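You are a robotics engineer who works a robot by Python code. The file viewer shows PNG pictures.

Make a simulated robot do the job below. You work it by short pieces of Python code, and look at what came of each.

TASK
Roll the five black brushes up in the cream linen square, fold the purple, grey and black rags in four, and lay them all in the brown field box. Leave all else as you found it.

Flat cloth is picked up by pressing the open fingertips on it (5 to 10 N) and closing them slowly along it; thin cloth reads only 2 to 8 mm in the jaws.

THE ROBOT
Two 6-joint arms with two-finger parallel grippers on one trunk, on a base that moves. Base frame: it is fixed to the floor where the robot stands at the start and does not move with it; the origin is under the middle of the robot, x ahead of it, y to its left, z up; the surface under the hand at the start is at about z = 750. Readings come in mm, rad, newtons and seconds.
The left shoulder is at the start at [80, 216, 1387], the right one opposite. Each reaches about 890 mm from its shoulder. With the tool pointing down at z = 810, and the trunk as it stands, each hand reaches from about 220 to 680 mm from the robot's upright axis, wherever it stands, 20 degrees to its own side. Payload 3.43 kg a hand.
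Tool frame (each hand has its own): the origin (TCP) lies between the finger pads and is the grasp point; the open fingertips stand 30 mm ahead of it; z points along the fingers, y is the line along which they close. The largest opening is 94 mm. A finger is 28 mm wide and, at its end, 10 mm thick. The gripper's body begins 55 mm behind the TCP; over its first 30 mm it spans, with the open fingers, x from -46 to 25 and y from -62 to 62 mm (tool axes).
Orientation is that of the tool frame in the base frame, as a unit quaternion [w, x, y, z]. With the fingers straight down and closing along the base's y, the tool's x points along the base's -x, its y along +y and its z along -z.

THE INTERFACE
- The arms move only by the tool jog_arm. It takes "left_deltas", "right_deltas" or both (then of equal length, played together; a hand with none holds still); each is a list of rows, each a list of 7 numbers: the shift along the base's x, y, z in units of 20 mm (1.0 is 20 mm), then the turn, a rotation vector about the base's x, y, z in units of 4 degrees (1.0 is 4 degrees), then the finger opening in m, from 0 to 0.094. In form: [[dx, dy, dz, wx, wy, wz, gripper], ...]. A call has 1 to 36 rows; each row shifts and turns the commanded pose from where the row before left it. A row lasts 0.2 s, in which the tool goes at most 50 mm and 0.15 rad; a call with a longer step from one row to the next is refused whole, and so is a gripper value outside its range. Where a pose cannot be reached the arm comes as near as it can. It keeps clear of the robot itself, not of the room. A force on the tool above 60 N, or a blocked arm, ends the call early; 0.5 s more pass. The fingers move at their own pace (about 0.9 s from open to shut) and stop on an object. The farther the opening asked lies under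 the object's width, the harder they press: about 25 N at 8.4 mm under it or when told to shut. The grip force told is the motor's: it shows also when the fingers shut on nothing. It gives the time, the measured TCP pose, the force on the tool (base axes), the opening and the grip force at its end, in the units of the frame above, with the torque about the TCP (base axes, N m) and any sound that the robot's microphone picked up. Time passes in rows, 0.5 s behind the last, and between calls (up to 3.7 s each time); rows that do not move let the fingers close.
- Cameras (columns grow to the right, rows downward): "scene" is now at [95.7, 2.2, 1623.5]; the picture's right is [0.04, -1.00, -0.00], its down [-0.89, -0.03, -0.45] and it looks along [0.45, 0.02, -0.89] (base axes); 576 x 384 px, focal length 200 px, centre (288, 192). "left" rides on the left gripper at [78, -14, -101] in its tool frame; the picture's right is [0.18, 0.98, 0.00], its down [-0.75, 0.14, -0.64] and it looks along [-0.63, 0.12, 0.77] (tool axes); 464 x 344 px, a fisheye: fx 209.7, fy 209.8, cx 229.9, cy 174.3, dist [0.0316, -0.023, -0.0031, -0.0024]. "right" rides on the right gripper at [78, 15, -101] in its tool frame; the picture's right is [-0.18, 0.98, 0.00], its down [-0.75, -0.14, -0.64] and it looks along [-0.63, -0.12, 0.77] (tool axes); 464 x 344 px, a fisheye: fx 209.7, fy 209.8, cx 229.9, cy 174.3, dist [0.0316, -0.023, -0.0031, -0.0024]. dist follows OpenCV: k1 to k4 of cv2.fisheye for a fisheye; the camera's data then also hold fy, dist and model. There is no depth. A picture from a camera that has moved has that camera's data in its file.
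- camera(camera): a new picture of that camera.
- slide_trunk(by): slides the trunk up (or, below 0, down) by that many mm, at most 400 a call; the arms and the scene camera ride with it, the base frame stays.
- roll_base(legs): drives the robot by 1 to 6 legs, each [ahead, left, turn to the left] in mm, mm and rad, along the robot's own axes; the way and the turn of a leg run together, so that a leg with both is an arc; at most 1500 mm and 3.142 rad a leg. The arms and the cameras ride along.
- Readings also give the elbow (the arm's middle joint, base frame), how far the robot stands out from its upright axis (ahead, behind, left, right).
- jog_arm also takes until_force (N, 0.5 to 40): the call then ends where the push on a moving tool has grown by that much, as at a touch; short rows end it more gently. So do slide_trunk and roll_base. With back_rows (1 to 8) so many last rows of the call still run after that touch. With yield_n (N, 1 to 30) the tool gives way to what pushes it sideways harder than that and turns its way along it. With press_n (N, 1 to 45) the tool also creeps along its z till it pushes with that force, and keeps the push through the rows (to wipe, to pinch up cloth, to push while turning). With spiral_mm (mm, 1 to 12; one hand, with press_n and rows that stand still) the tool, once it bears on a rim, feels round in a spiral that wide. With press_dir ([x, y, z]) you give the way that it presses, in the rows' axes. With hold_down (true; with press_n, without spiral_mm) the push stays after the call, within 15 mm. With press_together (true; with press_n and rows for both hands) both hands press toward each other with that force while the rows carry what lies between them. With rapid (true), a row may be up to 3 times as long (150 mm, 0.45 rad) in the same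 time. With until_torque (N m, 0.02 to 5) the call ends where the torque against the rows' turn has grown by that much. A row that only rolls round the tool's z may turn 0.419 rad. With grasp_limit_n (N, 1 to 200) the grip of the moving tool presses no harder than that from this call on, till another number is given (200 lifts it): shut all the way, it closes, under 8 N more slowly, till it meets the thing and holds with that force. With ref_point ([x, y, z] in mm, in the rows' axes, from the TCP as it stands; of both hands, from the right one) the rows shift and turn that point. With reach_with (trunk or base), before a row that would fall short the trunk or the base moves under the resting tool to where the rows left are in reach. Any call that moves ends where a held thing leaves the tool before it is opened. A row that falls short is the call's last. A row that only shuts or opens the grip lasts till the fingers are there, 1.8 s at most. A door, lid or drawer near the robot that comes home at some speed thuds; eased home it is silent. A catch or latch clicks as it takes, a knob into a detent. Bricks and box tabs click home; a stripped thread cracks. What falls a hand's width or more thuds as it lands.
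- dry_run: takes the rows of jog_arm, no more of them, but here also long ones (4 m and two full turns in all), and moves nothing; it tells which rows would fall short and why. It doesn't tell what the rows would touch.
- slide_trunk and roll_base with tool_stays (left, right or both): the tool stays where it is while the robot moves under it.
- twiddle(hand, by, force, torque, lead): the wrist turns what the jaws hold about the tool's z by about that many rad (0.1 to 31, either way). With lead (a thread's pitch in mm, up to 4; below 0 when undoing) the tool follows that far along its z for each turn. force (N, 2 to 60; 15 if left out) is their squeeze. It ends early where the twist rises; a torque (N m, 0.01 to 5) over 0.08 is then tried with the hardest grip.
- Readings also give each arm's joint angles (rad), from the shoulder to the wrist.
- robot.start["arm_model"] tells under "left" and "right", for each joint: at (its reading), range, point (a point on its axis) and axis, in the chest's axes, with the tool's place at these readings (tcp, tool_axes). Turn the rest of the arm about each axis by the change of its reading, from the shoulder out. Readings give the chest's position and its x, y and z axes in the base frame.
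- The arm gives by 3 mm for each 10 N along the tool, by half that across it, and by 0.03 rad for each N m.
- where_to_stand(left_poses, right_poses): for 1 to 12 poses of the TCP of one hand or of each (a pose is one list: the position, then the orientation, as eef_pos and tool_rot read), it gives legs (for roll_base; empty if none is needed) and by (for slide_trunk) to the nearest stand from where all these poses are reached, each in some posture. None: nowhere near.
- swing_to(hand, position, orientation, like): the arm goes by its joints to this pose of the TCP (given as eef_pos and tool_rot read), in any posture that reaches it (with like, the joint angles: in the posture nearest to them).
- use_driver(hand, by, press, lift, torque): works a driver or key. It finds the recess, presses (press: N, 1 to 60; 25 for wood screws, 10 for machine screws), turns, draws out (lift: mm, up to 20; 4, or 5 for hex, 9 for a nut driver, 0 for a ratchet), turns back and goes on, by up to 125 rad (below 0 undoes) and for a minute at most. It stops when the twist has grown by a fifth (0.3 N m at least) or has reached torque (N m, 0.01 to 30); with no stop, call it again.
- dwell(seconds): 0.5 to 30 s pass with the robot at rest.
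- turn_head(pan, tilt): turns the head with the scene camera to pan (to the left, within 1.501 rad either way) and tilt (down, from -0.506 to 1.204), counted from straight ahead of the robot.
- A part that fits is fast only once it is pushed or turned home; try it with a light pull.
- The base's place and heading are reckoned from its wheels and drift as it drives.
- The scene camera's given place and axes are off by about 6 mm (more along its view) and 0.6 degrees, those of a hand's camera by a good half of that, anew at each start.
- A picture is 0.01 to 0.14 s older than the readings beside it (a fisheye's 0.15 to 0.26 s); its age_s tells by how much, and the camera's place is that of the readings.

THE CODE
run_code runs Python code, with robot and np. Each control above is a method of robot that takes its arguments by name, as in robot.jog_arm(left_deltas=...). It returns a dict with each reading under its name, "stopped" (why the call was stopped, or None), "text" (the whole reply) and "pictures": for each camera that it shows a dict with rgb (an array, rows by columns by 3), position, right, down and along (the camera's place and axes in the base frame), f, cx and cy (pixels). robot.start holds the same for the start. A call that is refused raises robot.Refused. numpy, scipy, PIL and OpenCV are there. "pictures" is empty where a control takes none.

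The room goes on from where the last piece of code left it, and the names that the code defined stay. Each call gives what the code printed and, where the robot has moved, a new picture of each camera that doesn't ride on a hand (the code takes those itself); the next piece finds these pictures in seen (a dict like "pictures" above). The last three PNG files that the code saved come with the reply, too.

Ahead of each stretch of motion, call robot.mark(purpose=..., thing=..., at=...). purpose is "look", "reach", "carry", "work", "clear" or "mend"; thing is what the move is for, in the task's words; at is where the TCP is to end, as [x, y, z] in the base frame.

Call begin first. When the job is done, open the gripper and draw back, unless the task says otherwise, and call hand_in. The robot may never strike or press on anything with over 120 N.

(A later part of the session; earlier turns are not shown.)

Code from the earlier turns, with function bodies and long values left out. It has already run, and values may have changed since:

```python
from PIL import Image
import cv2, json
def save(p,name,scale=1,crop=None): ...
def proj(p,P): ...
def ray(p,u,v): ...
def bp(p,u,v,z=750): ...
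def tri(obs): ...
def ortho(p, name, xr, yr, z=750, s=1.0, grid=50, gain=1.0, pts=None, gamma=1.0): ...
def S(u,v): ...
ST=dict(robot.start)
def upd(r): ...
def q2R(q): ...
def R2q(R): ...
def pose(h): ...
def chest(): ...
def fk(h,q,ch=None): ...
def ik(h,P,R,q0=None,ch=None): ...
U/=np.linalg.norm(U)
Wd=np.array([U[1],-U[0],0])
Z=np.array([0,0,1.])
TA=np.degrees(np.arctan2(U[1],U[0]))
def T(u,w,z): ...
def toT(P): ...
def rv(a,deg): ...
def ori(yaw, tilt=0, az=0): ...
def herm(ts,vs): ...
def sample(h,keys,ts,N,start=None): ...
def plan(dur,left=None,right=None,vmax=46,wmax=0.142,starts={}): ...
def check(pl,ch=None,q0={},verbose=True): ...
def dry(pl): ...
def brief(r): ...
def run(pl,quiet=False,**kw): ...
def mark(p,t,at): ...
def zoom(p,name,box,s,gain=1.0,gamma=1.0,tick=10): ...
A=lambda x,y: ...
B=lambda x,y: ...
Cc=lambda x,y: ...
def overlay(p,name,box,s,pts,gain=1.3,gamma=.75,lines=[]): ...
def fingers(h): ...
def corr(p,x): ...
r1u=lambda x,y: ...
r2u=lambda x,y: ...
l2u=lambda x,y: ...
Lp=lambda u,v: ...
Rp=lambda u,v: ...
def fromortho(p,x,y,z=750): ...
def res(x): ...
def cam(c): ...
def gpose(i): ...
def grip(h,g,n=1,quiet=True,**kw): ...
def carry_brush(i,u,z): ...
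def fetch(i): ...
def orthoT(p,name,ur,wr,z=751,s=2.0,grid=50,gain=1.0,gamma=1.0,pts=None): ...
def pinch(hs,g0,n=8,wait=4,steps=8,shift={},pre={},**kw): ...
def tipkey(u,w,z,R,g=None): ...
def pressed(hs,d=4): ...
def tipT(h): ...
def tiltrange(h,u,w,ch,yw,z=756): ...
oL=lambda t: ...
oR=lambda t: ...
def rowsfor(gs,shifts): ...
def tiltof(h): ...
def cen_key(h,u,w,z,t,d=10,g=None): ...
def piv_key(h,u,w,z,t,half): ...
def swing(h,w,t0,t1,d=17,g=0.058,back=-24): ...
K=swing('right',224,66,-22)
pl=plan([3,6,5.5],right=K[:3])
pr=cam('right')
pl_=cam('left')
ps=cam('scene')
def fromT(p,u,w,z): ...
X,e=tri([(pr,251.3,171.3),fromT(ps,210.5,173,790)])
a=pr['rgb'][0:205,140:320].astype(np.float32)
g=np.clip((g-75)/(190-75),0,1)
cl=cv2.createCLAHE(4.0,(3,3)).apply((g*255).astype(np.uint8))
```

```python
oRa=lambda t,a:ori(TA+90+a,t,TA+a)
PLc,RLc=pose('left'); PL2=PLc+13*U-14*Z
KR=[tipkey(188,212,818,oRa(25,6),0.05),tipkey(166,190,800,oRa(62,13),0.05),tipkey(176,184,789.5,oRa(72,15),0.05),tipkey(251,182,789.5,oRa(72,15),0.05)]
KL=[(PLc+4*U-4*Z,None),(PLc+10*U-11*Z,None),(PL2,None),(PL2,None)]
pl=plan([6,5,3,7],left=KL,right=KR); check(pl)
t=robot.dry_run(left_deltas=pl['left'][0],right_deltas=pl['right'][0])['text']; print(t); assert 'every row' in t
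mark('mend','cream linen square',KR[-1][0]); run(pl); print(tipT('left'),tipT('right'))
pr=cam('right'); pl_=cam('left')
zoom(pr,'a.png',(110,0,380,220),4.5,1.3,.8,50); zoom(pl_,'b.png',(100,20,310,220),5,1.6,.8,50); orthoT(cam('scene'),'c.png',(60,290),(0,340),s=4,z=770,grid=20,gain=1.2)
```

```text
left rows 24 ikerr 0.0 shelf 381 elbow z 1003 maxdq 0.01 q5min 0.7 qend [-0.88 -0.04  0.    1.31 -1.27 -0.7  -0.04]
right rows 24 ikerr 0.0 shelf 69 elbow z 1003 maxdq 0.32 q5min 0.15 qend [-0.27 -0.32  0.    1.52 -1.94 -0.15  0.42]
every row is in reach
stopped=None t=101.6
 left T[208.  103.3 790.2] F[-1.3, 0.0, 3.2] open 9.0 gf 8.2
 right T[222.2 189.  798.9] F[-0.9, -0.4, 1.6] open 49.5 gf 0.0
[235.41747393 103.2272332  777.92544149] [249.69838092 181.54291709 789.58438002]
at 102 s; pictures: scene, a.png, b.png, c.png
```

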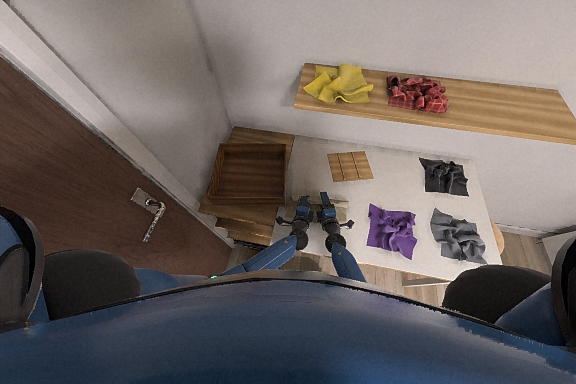

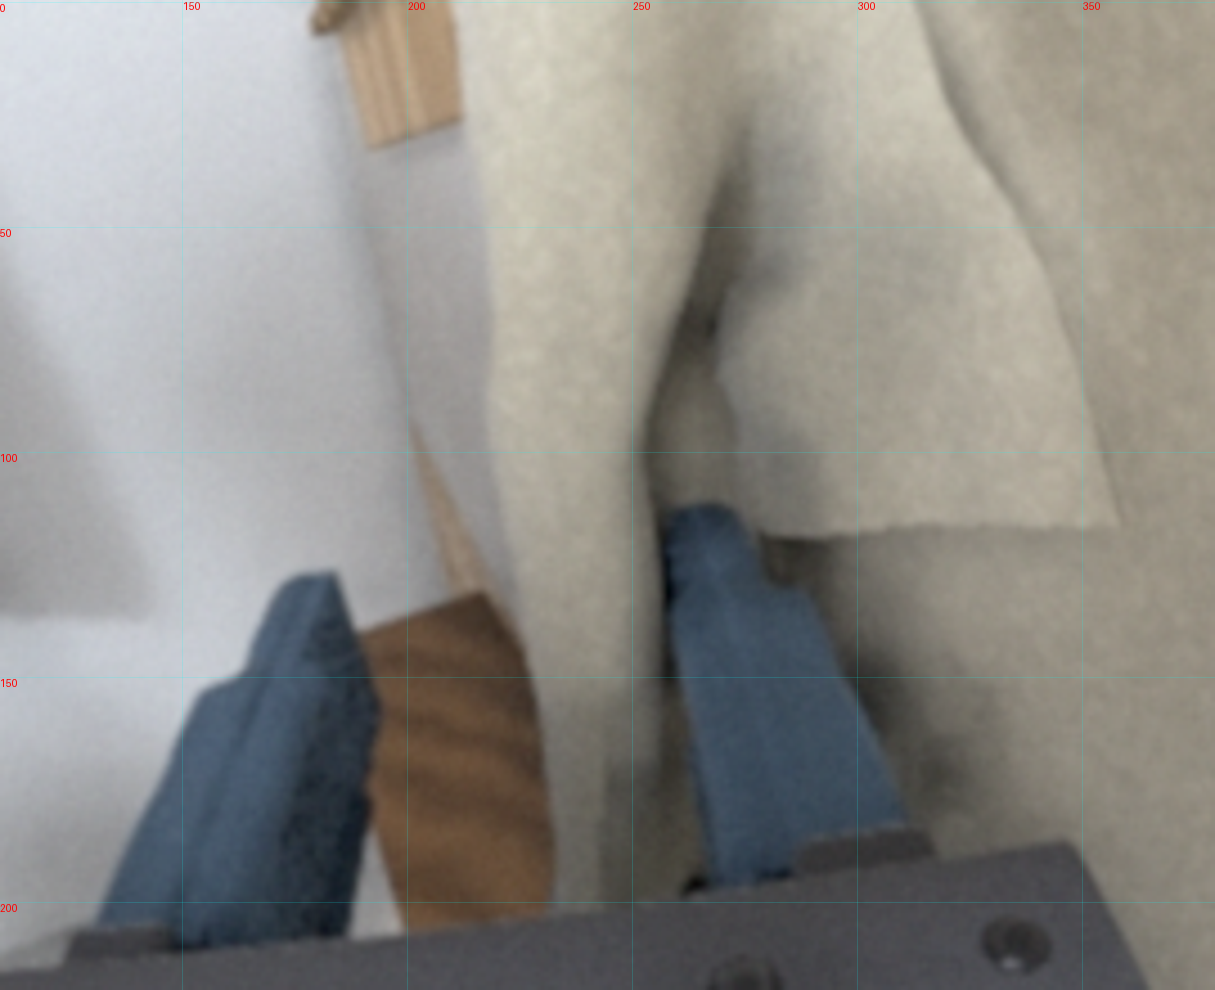

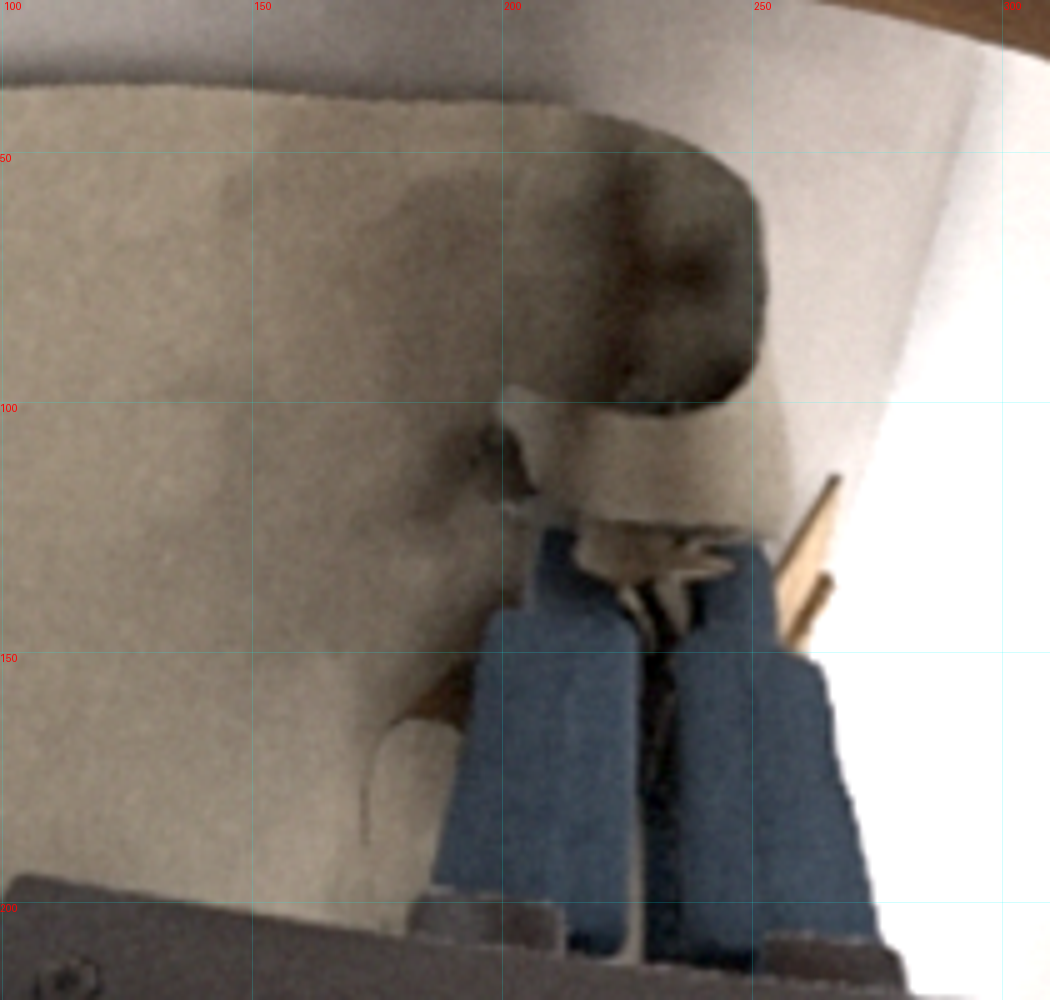

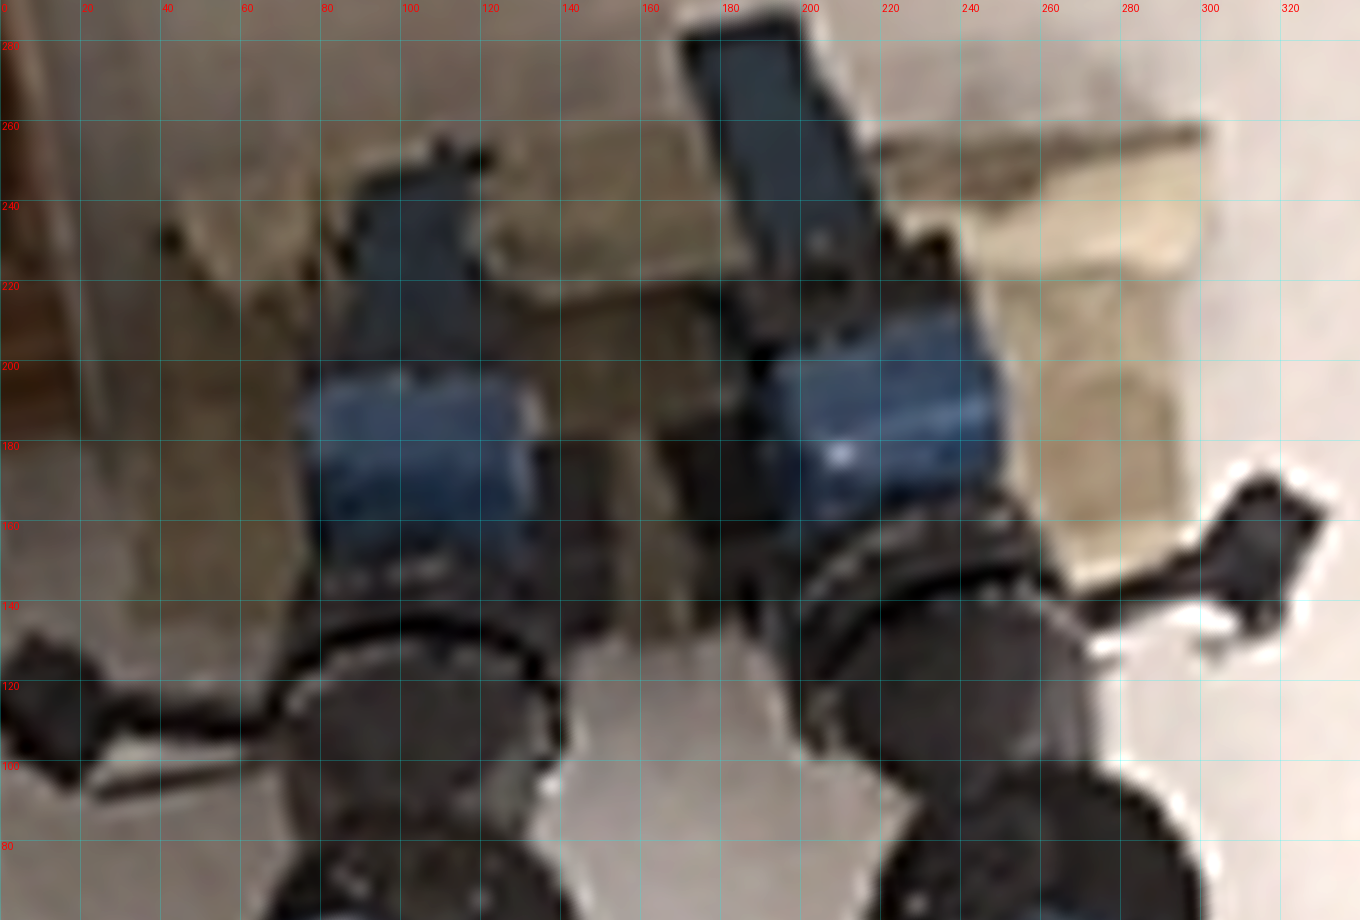

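```python
print([toT(bp(pr,u,v,755)).round() for u,v in[(358,117),(280,119),(340,60),(312,0)]])
PLc,RLc=pose('left'); tipL=PLc+30*RLc[:,2]
Rl=rv(U,4.5)@RLc   # right end down
print((rv(U,4.5)@Wd).round(2))
KR=[tipkey(250,215,790,oRa(72,6),0.05),tipkey(249,275,790,oRa(70,-2),0.05),tipkey(247,322,791,oRa(66,-3),0.05)]
KL=[(PLc,None),(PLc,None),(tipL-2*Z-30*Rl[:,2],Rl)]
pl=plan([4,4,4],left=KL,right=KR); check(pl)
t=robot.dry_run(left_deltas=pl['left'][0],right_deltas=pl['right'][0])['text']; print(t); assert 'every row' in t
assert (rv(U,4.5)@Wd)[2]<0
mark('mend','cream linen square',KR[-1][0]); run(pl); print(tipT('left'),tipT('right'))
pr=cam('right'); pl_=cam('left')
zoom(pr,'a.png',(110,0,380,220),4.5,1.3,.8,50); zoom(pl_,'b.png',(100,20,310,220),5,1.6,.8,50); orthoT(cam('scene'),'c.png',(60,290),(0,340),s=4,z=765,grid=20,gain=1.2)
```

```text
[array([180., 240., 755.]), array([234., 198., 755.]), array([196., 256., 755.]), array([214., 275., 755.])]
[-0.14 -0.99 -0.08]
left rows 12 ikerr 0.0 shelf 381 elbow z 1004 maxdq 0.02 q5min 0.7 qend [-0.9  -0.03  0.    1.29 -1.28 -0.75 -0.08]
right rows 12 ikerr 0.0 shelf 364 elbow z 1012 maxdq 0.32 q5min 0.14 qend [ 0.09 -0.4   0.    1.66 -0.71 -0.14 -0.82]
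every row is in reach
stopped=None t=104.4
 left T[208.4 104.3 788.2] F[-0.2, -0.3, 2.3] open 9.0 gf 8.5
 right T[220.1 320.6 803.5] F[0.9, 1.4, 1.6] open 49.7 gf 0.0
[235.72693468 103.3044881  775.89656921] [247.5347851  321.93819967 791.4406412 ]
at 105 s; pictures: scene, a.png, b.png, c.png
```

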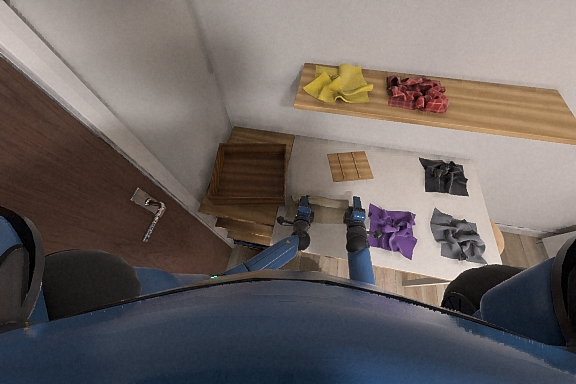

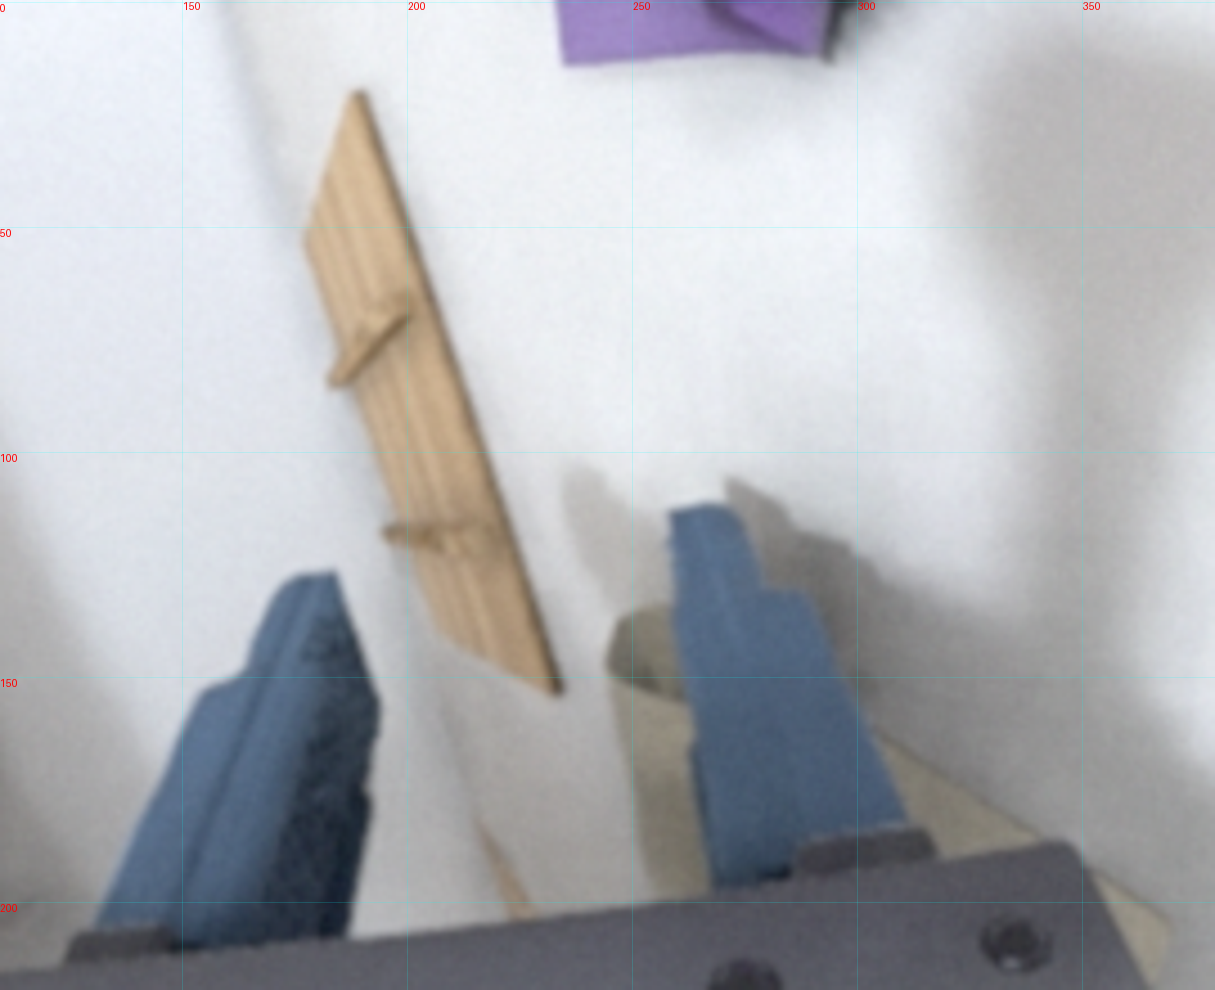

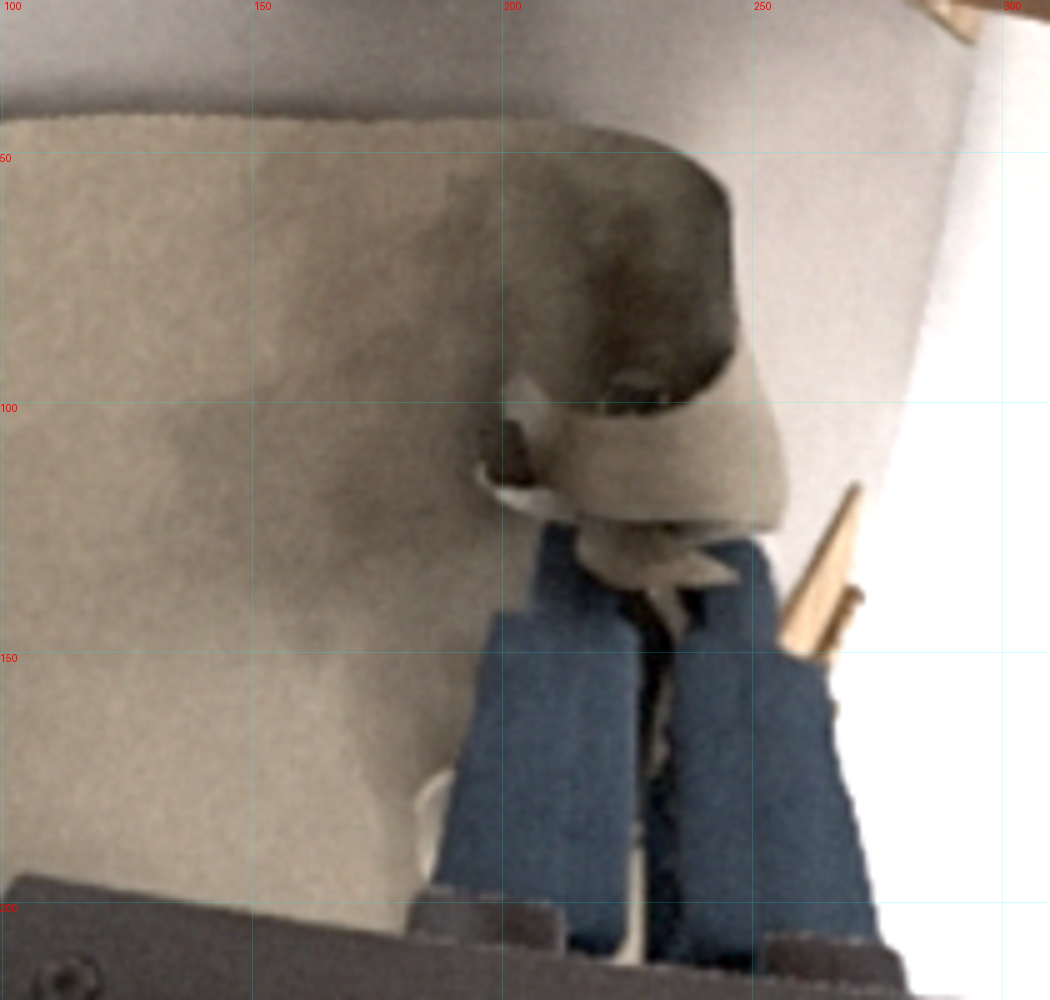

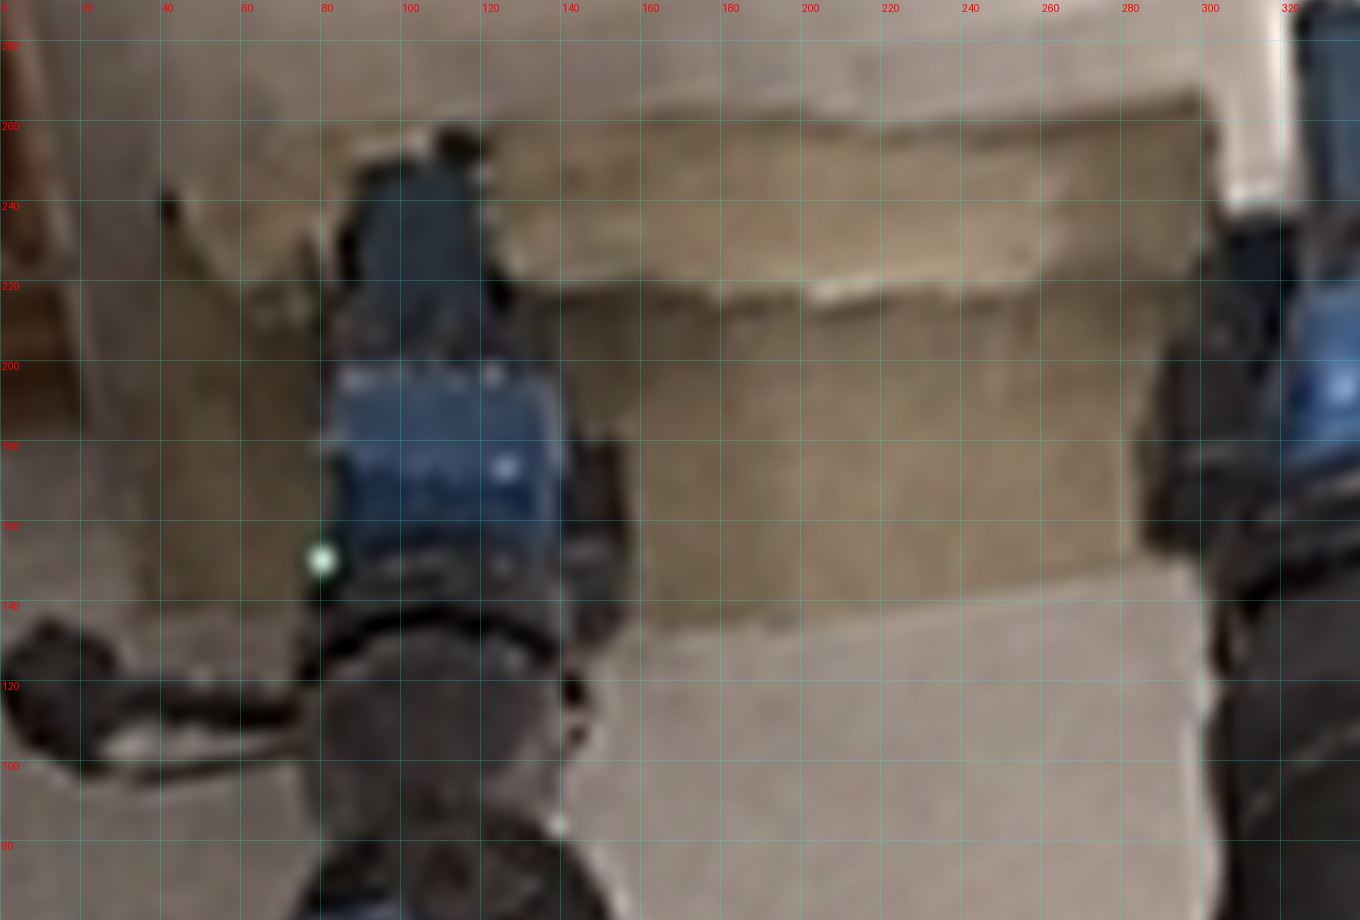

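```python
KR=[tipkey(243,314,818,oR(48),0.03),tipkey(233,240,806,oR(12),0.0),tipkey(231,218,782,oR(0),0.0)]
pl=plan([3,5,3],right=KR); check(pl)
t=robot.dry_run(right_deltas=pl['right'][0])['text']; print(t); assert 'every row' in t
mark('reach','linen roll',KR[-1][0]); run(pl); print(tipT('left'),tipT('right'))
pr=cam('right'); ps=cam('scene')
zoom(pr,'a.png',(110,0,350,220),4.5,1.3,.8,50); orthoT(pr,'b.png',(110,290),(120,320),s=4,z=772,grid=10,gain=1.3)
```

```text
right rows 11 ikerr 0.0 shelf 127 elbow z 1003 maxdq 0.4 q5min 0.14 qend [-0.12  0.11  0.    1.6   0.   -1.71 -1.31]
every row is in reach
stopped=None t=107.3
 left T[208.3 104.1 788.1] F[0.1, -0.2, 2.7] open 9.0 gf 7.9
 right T[231.1 218.5 812.4] F[0.7, 0.6, 0.7] open 0.0 gf 19.6
[235.59973347 103.12058635 775.79656921] [230.99301177 218.54622736 782.40030022]
at 107 s; pictures: scene, a.png, b.png
```

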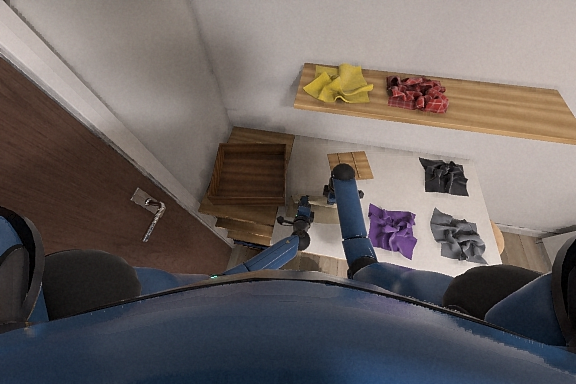

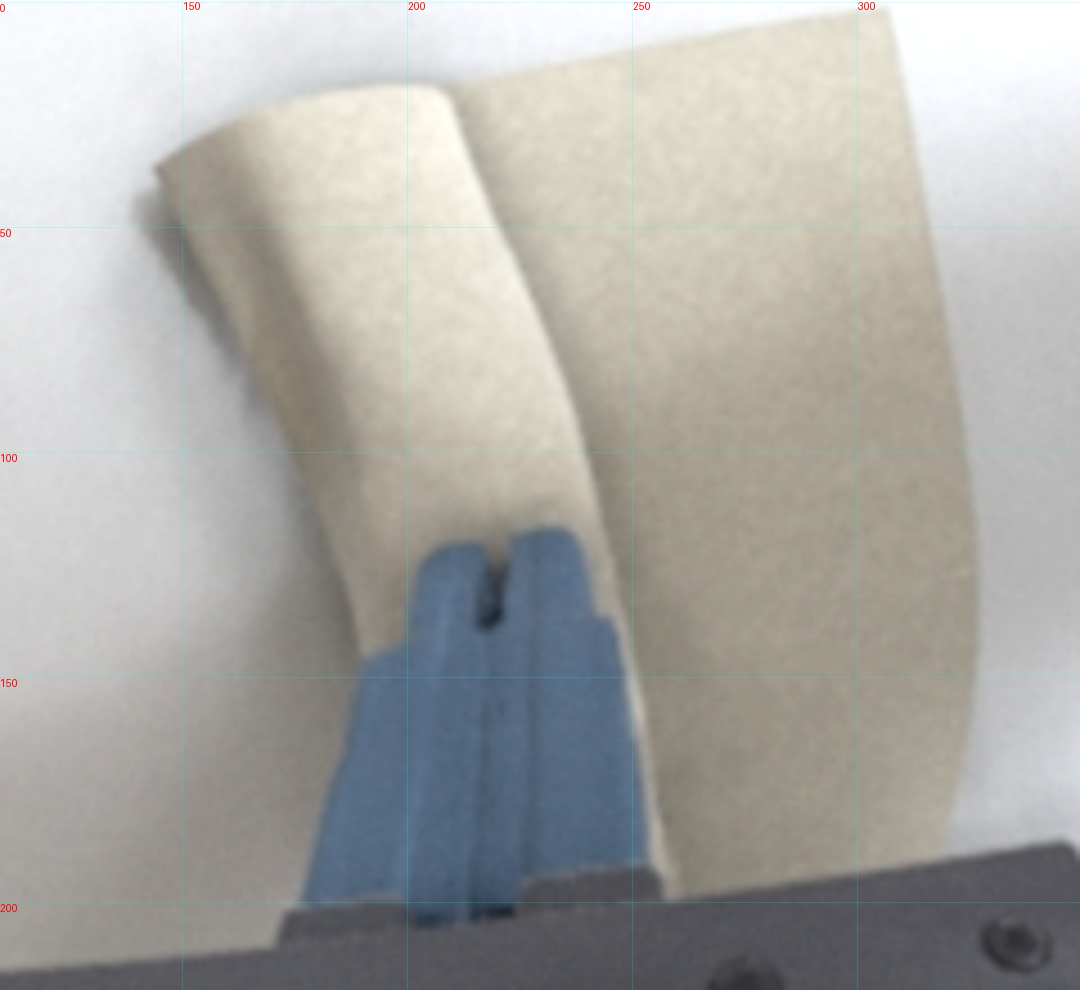

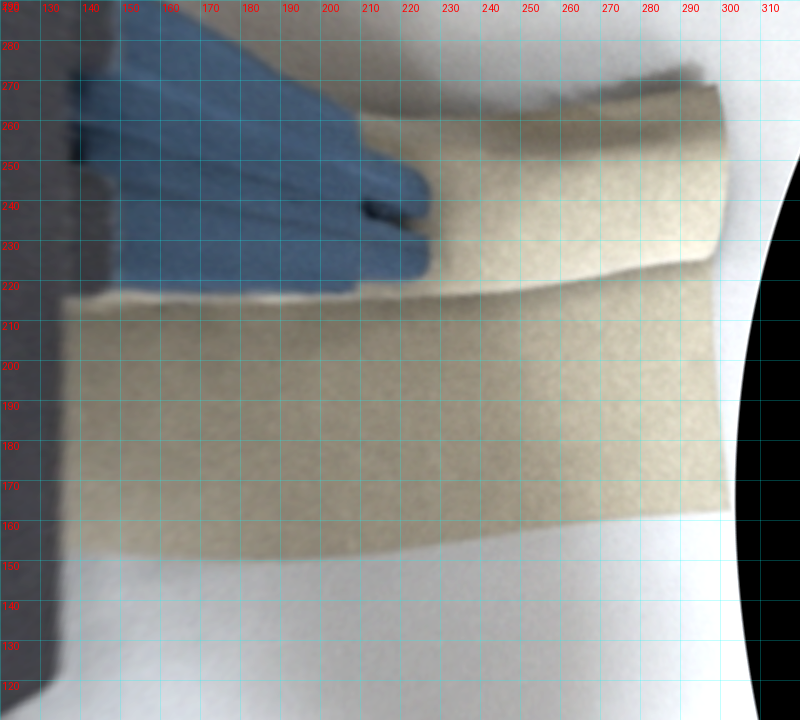

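```python
mark('work','linen roll',T(236,218,797))
pl=plan([3],left=[(pose('left')[0],None,0.025)],right=[tipkey(236,218,773,oR(0),0.0)]); run(pl)
r=upd(robot.jog_arm(right_deltas=[[0,0,0,0,0,0,0]]*8,press_n=4,hold_down=True)); brief(r); print(tipT('right'))
pr=cam('right'); pl_=cam('left')
zoom(pr,'a.png',(110,0,350,220),4,1.3,.8,50); zoom(pl_,'b.png',(100,20,310,220),5,1.6,.8,50)
```

```text
stopped=None t=108.2
 left T[208.6 104.  788.7] F[0.2, -0.1, 2.6] open 25.1 gf 0.1
 right T[236.8 217.5 802.3] F[1.2, 0.3, 0.0] open 0.0 gf 19.8
stopped=None t=110.1
 left T[208.4 104.1 788.7] F[0.1, -0.3, 1.9] open 25.1 gf 0.2
 right T[236.8 217.6 792.9] F[0.8, -0.3, 2.1] open 0.0 gf 19.9
[236.72096619 217.62941865 762.90030022]
at 110 s; pictures: scene, a.png, b.png
```

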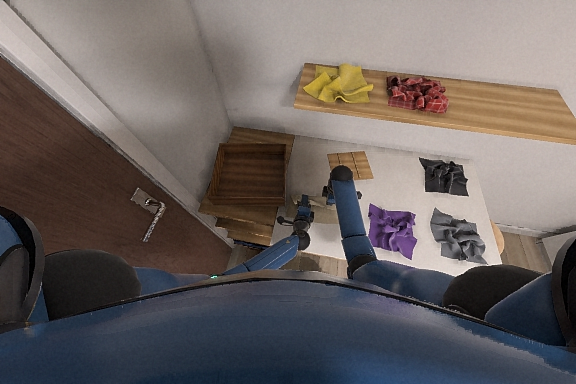

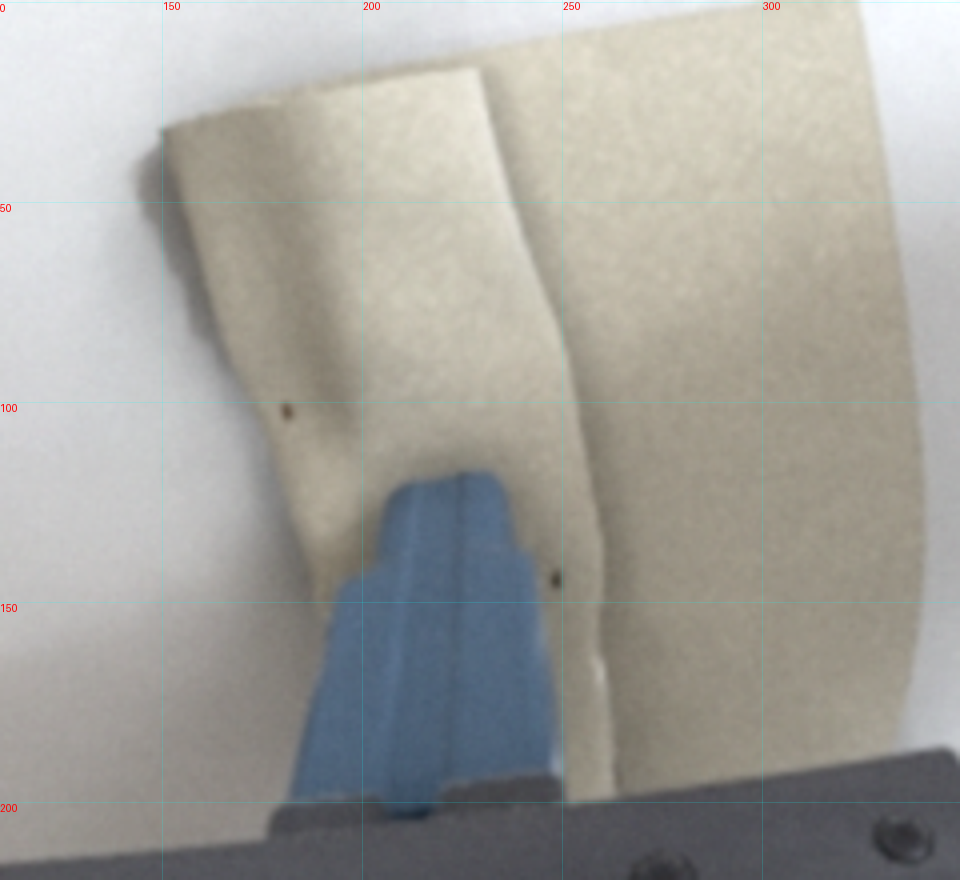

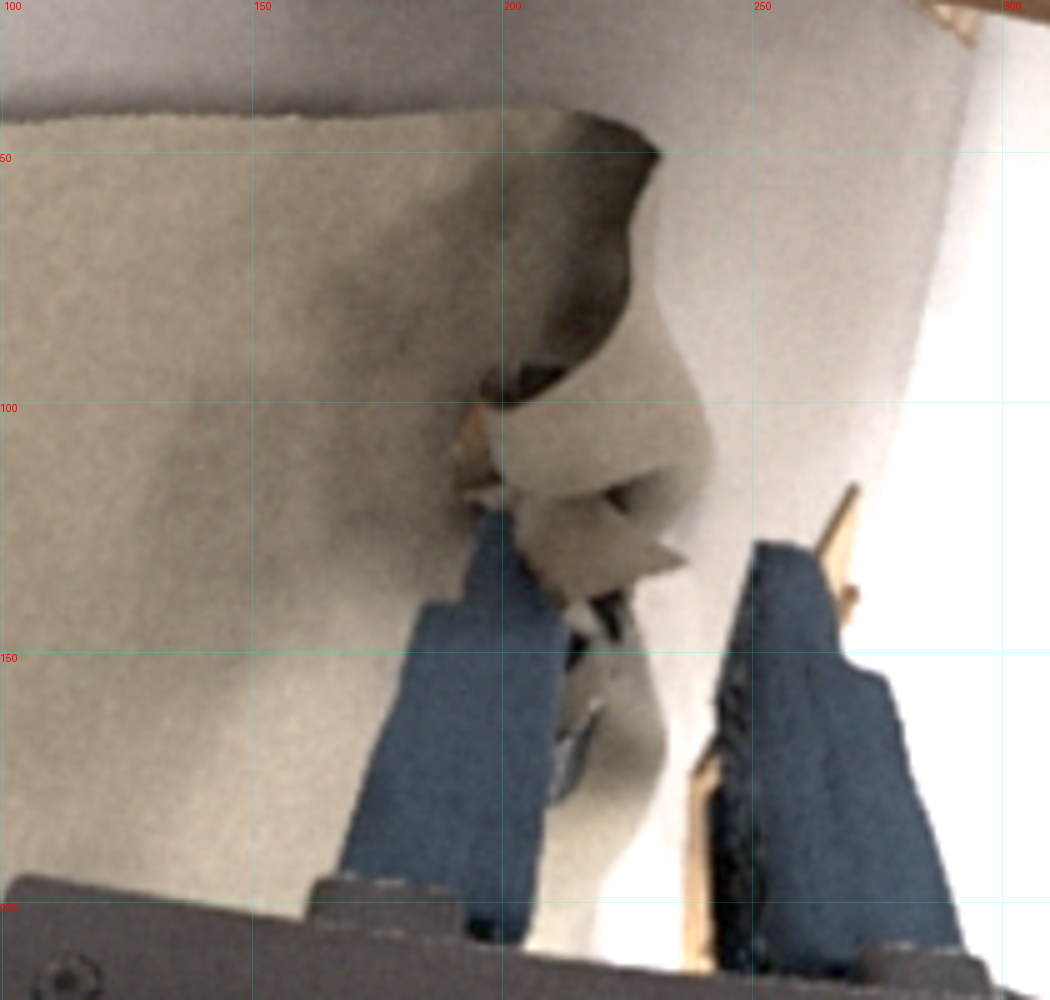

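```python
KL=[tipkey(235,75,776.5,oL(66),0.025),tipkey(229,48,776.5,oL(66),0.025),tipkey(195,52,792,oL(58),0.025),tipkey(215,92,808,oL(25),0.0),tipkey(238,106,790,oL(0),0.0)]
pl=plan([3.5,3,3.5,4.5,4],left=KL); check(pl)
t=robot.dry_run(left_deltas=pl['left'][0])['text']; print(t); assert 'every row' in t
mark('clear','linen roll',KL[-1][0]); run(pl); print(tipT('left'),tipT('right'))
pr=cam('right'); pl_=cam('left')
orthoT(pr,'a.png',(110,300),(120,320),s=4,z=762,grid=10,gain=1.3); orthoT(pl_,'b.png',(110,300),(10,210),s=4,z=762,grid=10,gain=1.3);orthoT(cam('scene'),'c.png',(60,290),(0,340),s=3,z=762,grid=20,gain=1.2)
```

```text
left rows 20 ikerr 0.0 shelf 117 elbow z 1003 maxdq 0.18 q5min 0.57 qend [-0.58  0.41  0.    1.2   0.   -1.61 -1.13]
every row is in reach
stopped=None t=114.5
 left T[238.2 105.9 820.1] F[-0.3, 1.6, -2.1] open 0.0 gf 14.3
 right T[236.3 217.3 791.6] F[-0.1, 0.0, 4.2] open 0.0 gf 19.8
[238.15651133 105.74602192 790.10030022] [236.2089639  217.25863815 761.60012009]
at 115 s; pictures: scene, a.png, b.png, c.png
```

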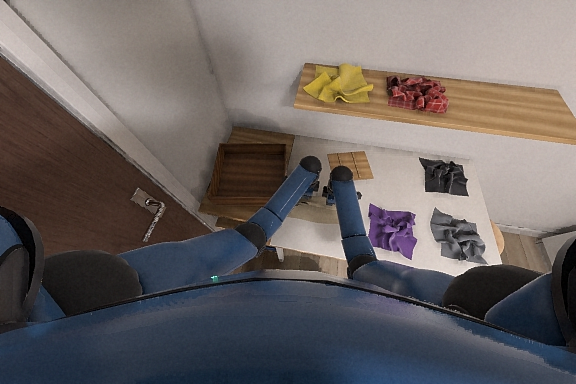

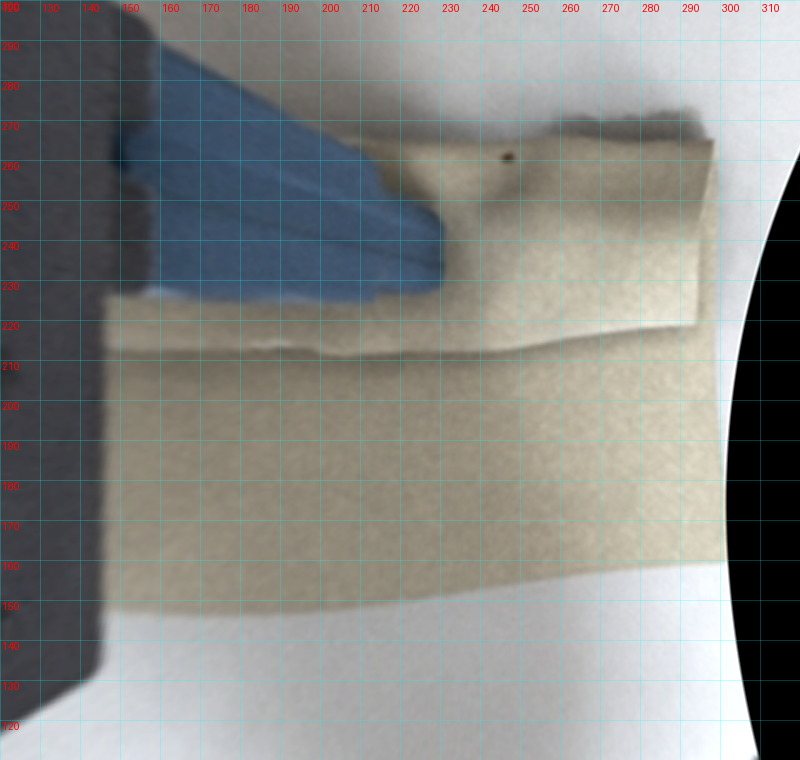

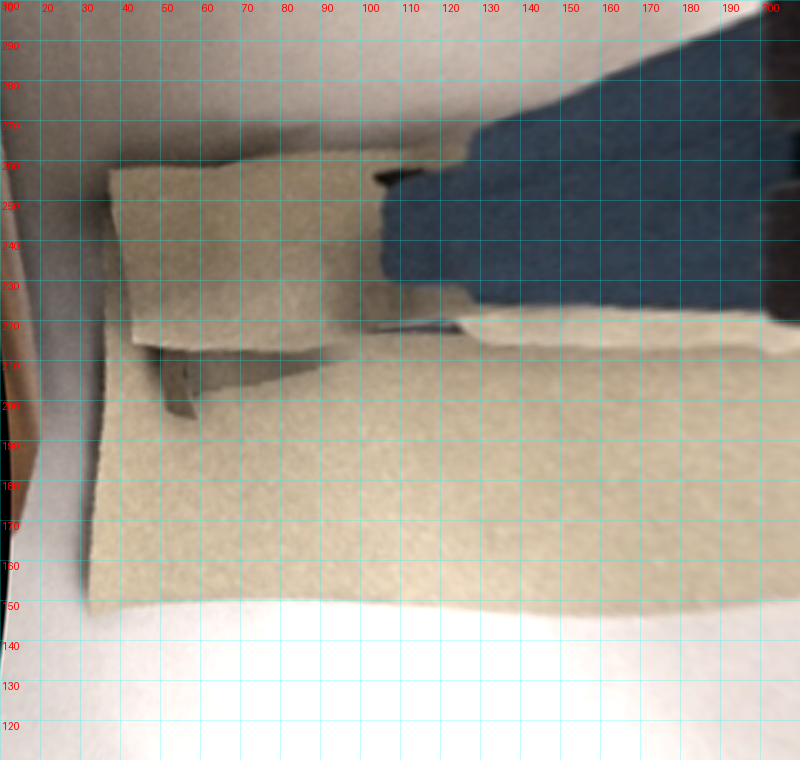

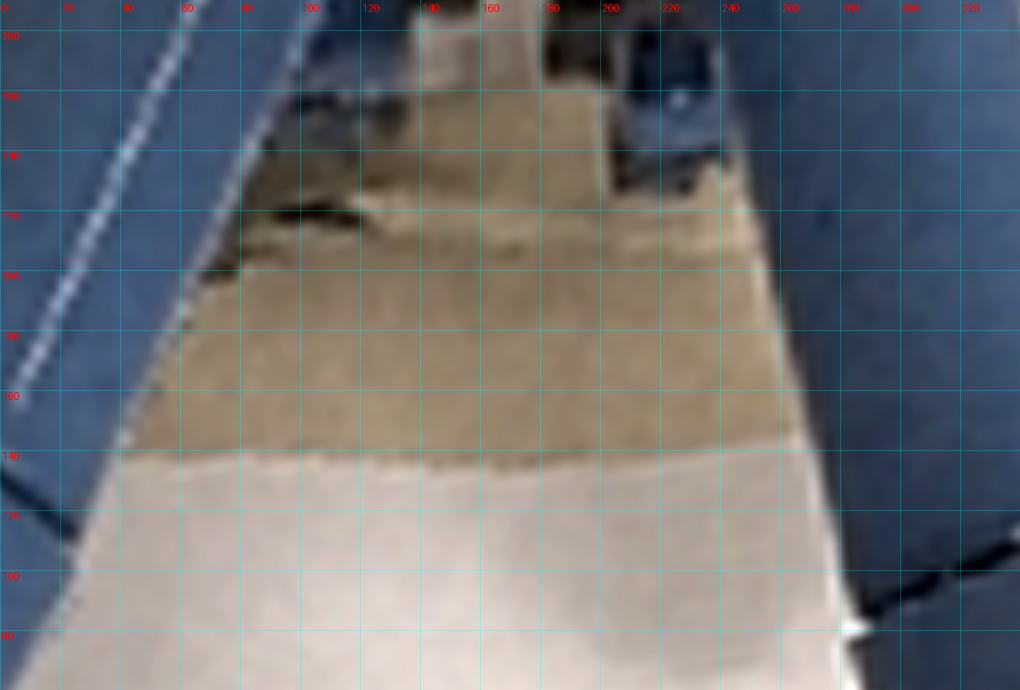

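```python
mark('reach','linen roll',T(237,106,793))
pl=plan([3],left=[tipkey(237,106,763.5,oL(0),0.0)]); run(pl,quiet=True)
def stroke(d,n,wait=3,press=4,g=0.0):
    s=np.diff(d*(1-np.cos(np.linspace(0,np.pi,n+1)))/2)
    rows=rowsfor([g]*(wait+n),[0*Z]*wait+[-x*U for x in s])
    r=upd(robot.jog_arm(left_deltas=rows,right_deltas=rows,press_n=press)); brief(r); return r
mark('work','linen roll',T(192,217,792))
stroke(44,7)
pr=cam('right'); pl_=cam('left')
orthoT(pr,'a.png',(90,280),(120,320),s=4,z=762,grid=10,gain=1.3); orthoT(pl_,'b.png',(90,280),(10,210),s=4,z=762,grid=10,gain=1.3);orthoT(cam('scene'),'c.png',(60,290),(0,340),s=3,z=762,grid=20,gain=1.2)
```

```text
stopped=None t=118.1
 left T[193.5 106.4 790.1] F[3.6, -0.1, 4.5] open 0.0 gf 14.8
 right T[193.  218.  789.7] F[1.1, -1.5, 2.5] open 0.0 gf 19.1
at 118 s; pictures: scene, a.png, b.png, c.png
```

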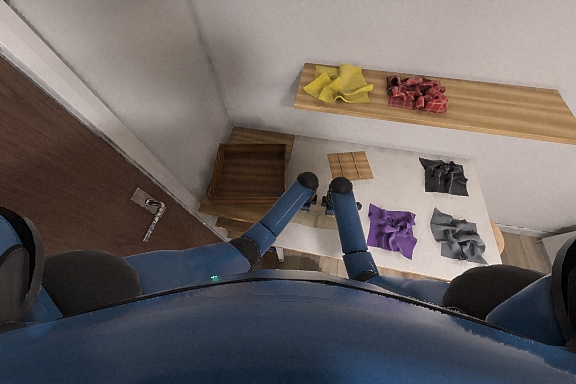

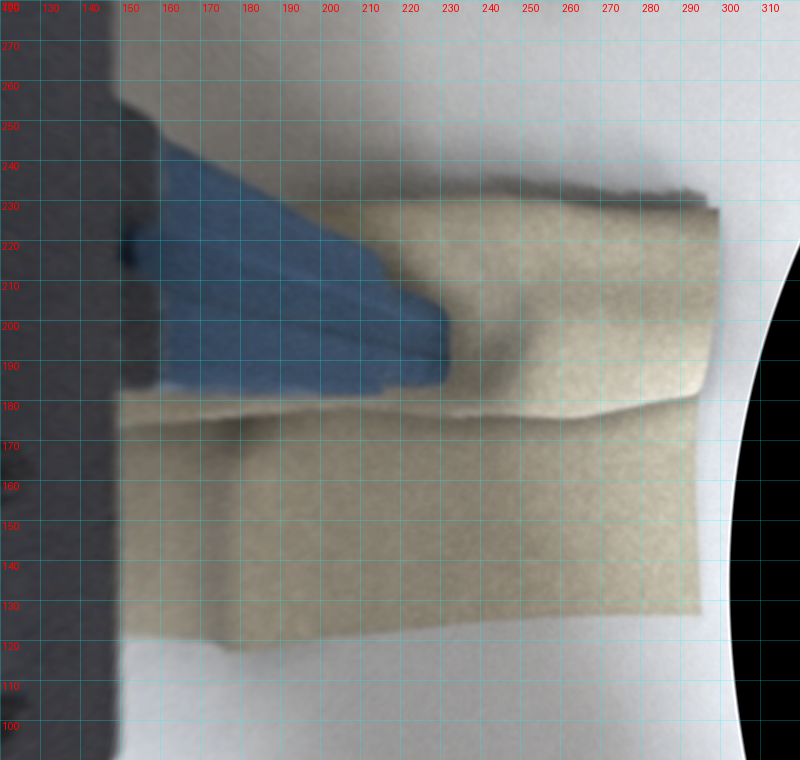

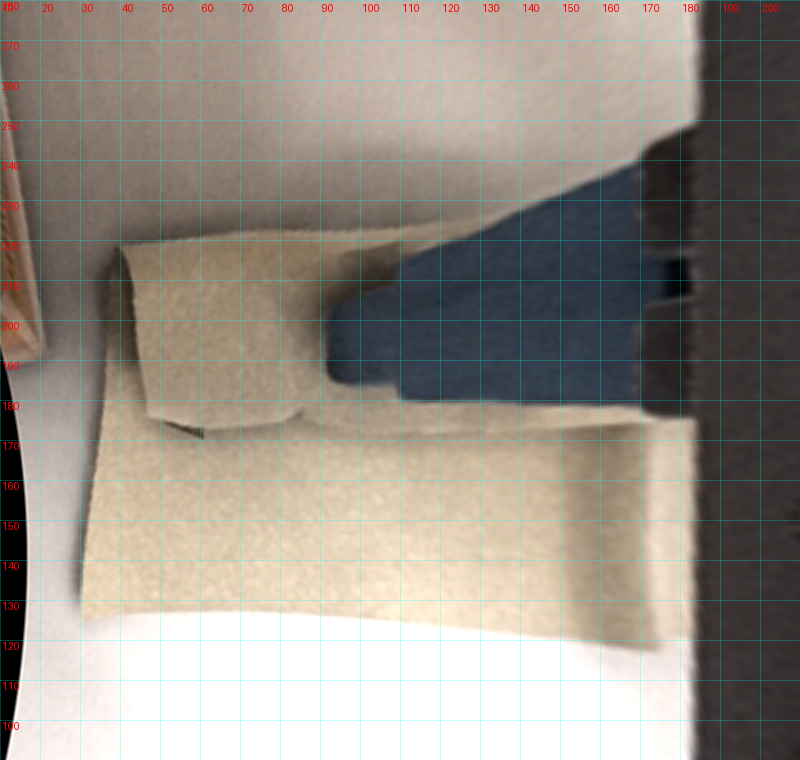

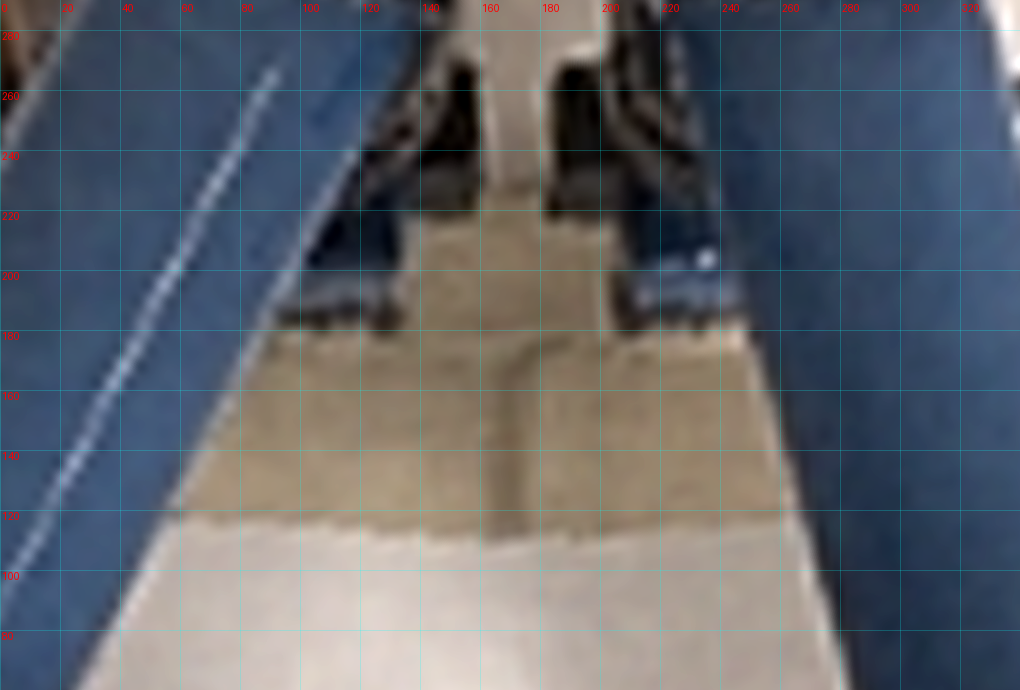

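```python
KL=[tipkey(194,106,779,oL(0),0.0),tipkey(202,105,780,oL(-2),0.062),tipkey(202,104,776,oL(-2),0.062),tipkey(202,104,757,oL(-2),0.062)]
KR=[tipkey(194,218,779,oR(0),0.0),tipkey(206,221,780,oR(-2),0.062),tipkey(206,222,776,oR(-2),0.062),tipkey(206,222,757,oR(-2),0.062)]
pl=plan([2,2.5,2,2.5],left=KL,right=KR,starts=pressed(['left','right'],1.5))
mark('reach','linen roll',KR[-1][0]); run(pl,grasp_limit_n=200)
pr=cam('right'); pl_=cam('left')
orthoT(pr,'a.png',(90,280),(120,320),s=4,z=757,grid=10,gain=1.3); orthoT(pl_,'b.png',(90,280),(10,210),s=4,z=757,grid=10,gain=1.3)
```

```text
stopped=None t=120.4
 left T[202.  103.5 785.3] F[1.4, -0.2, 0.6] open 62.3 gf 0.1
 right T[206.2 221.9 787. ] F[-0.1, -1.1, 0.6] open 62.3 gf 0.0
at 120 s; pictures: scene, a.png, b.png
```

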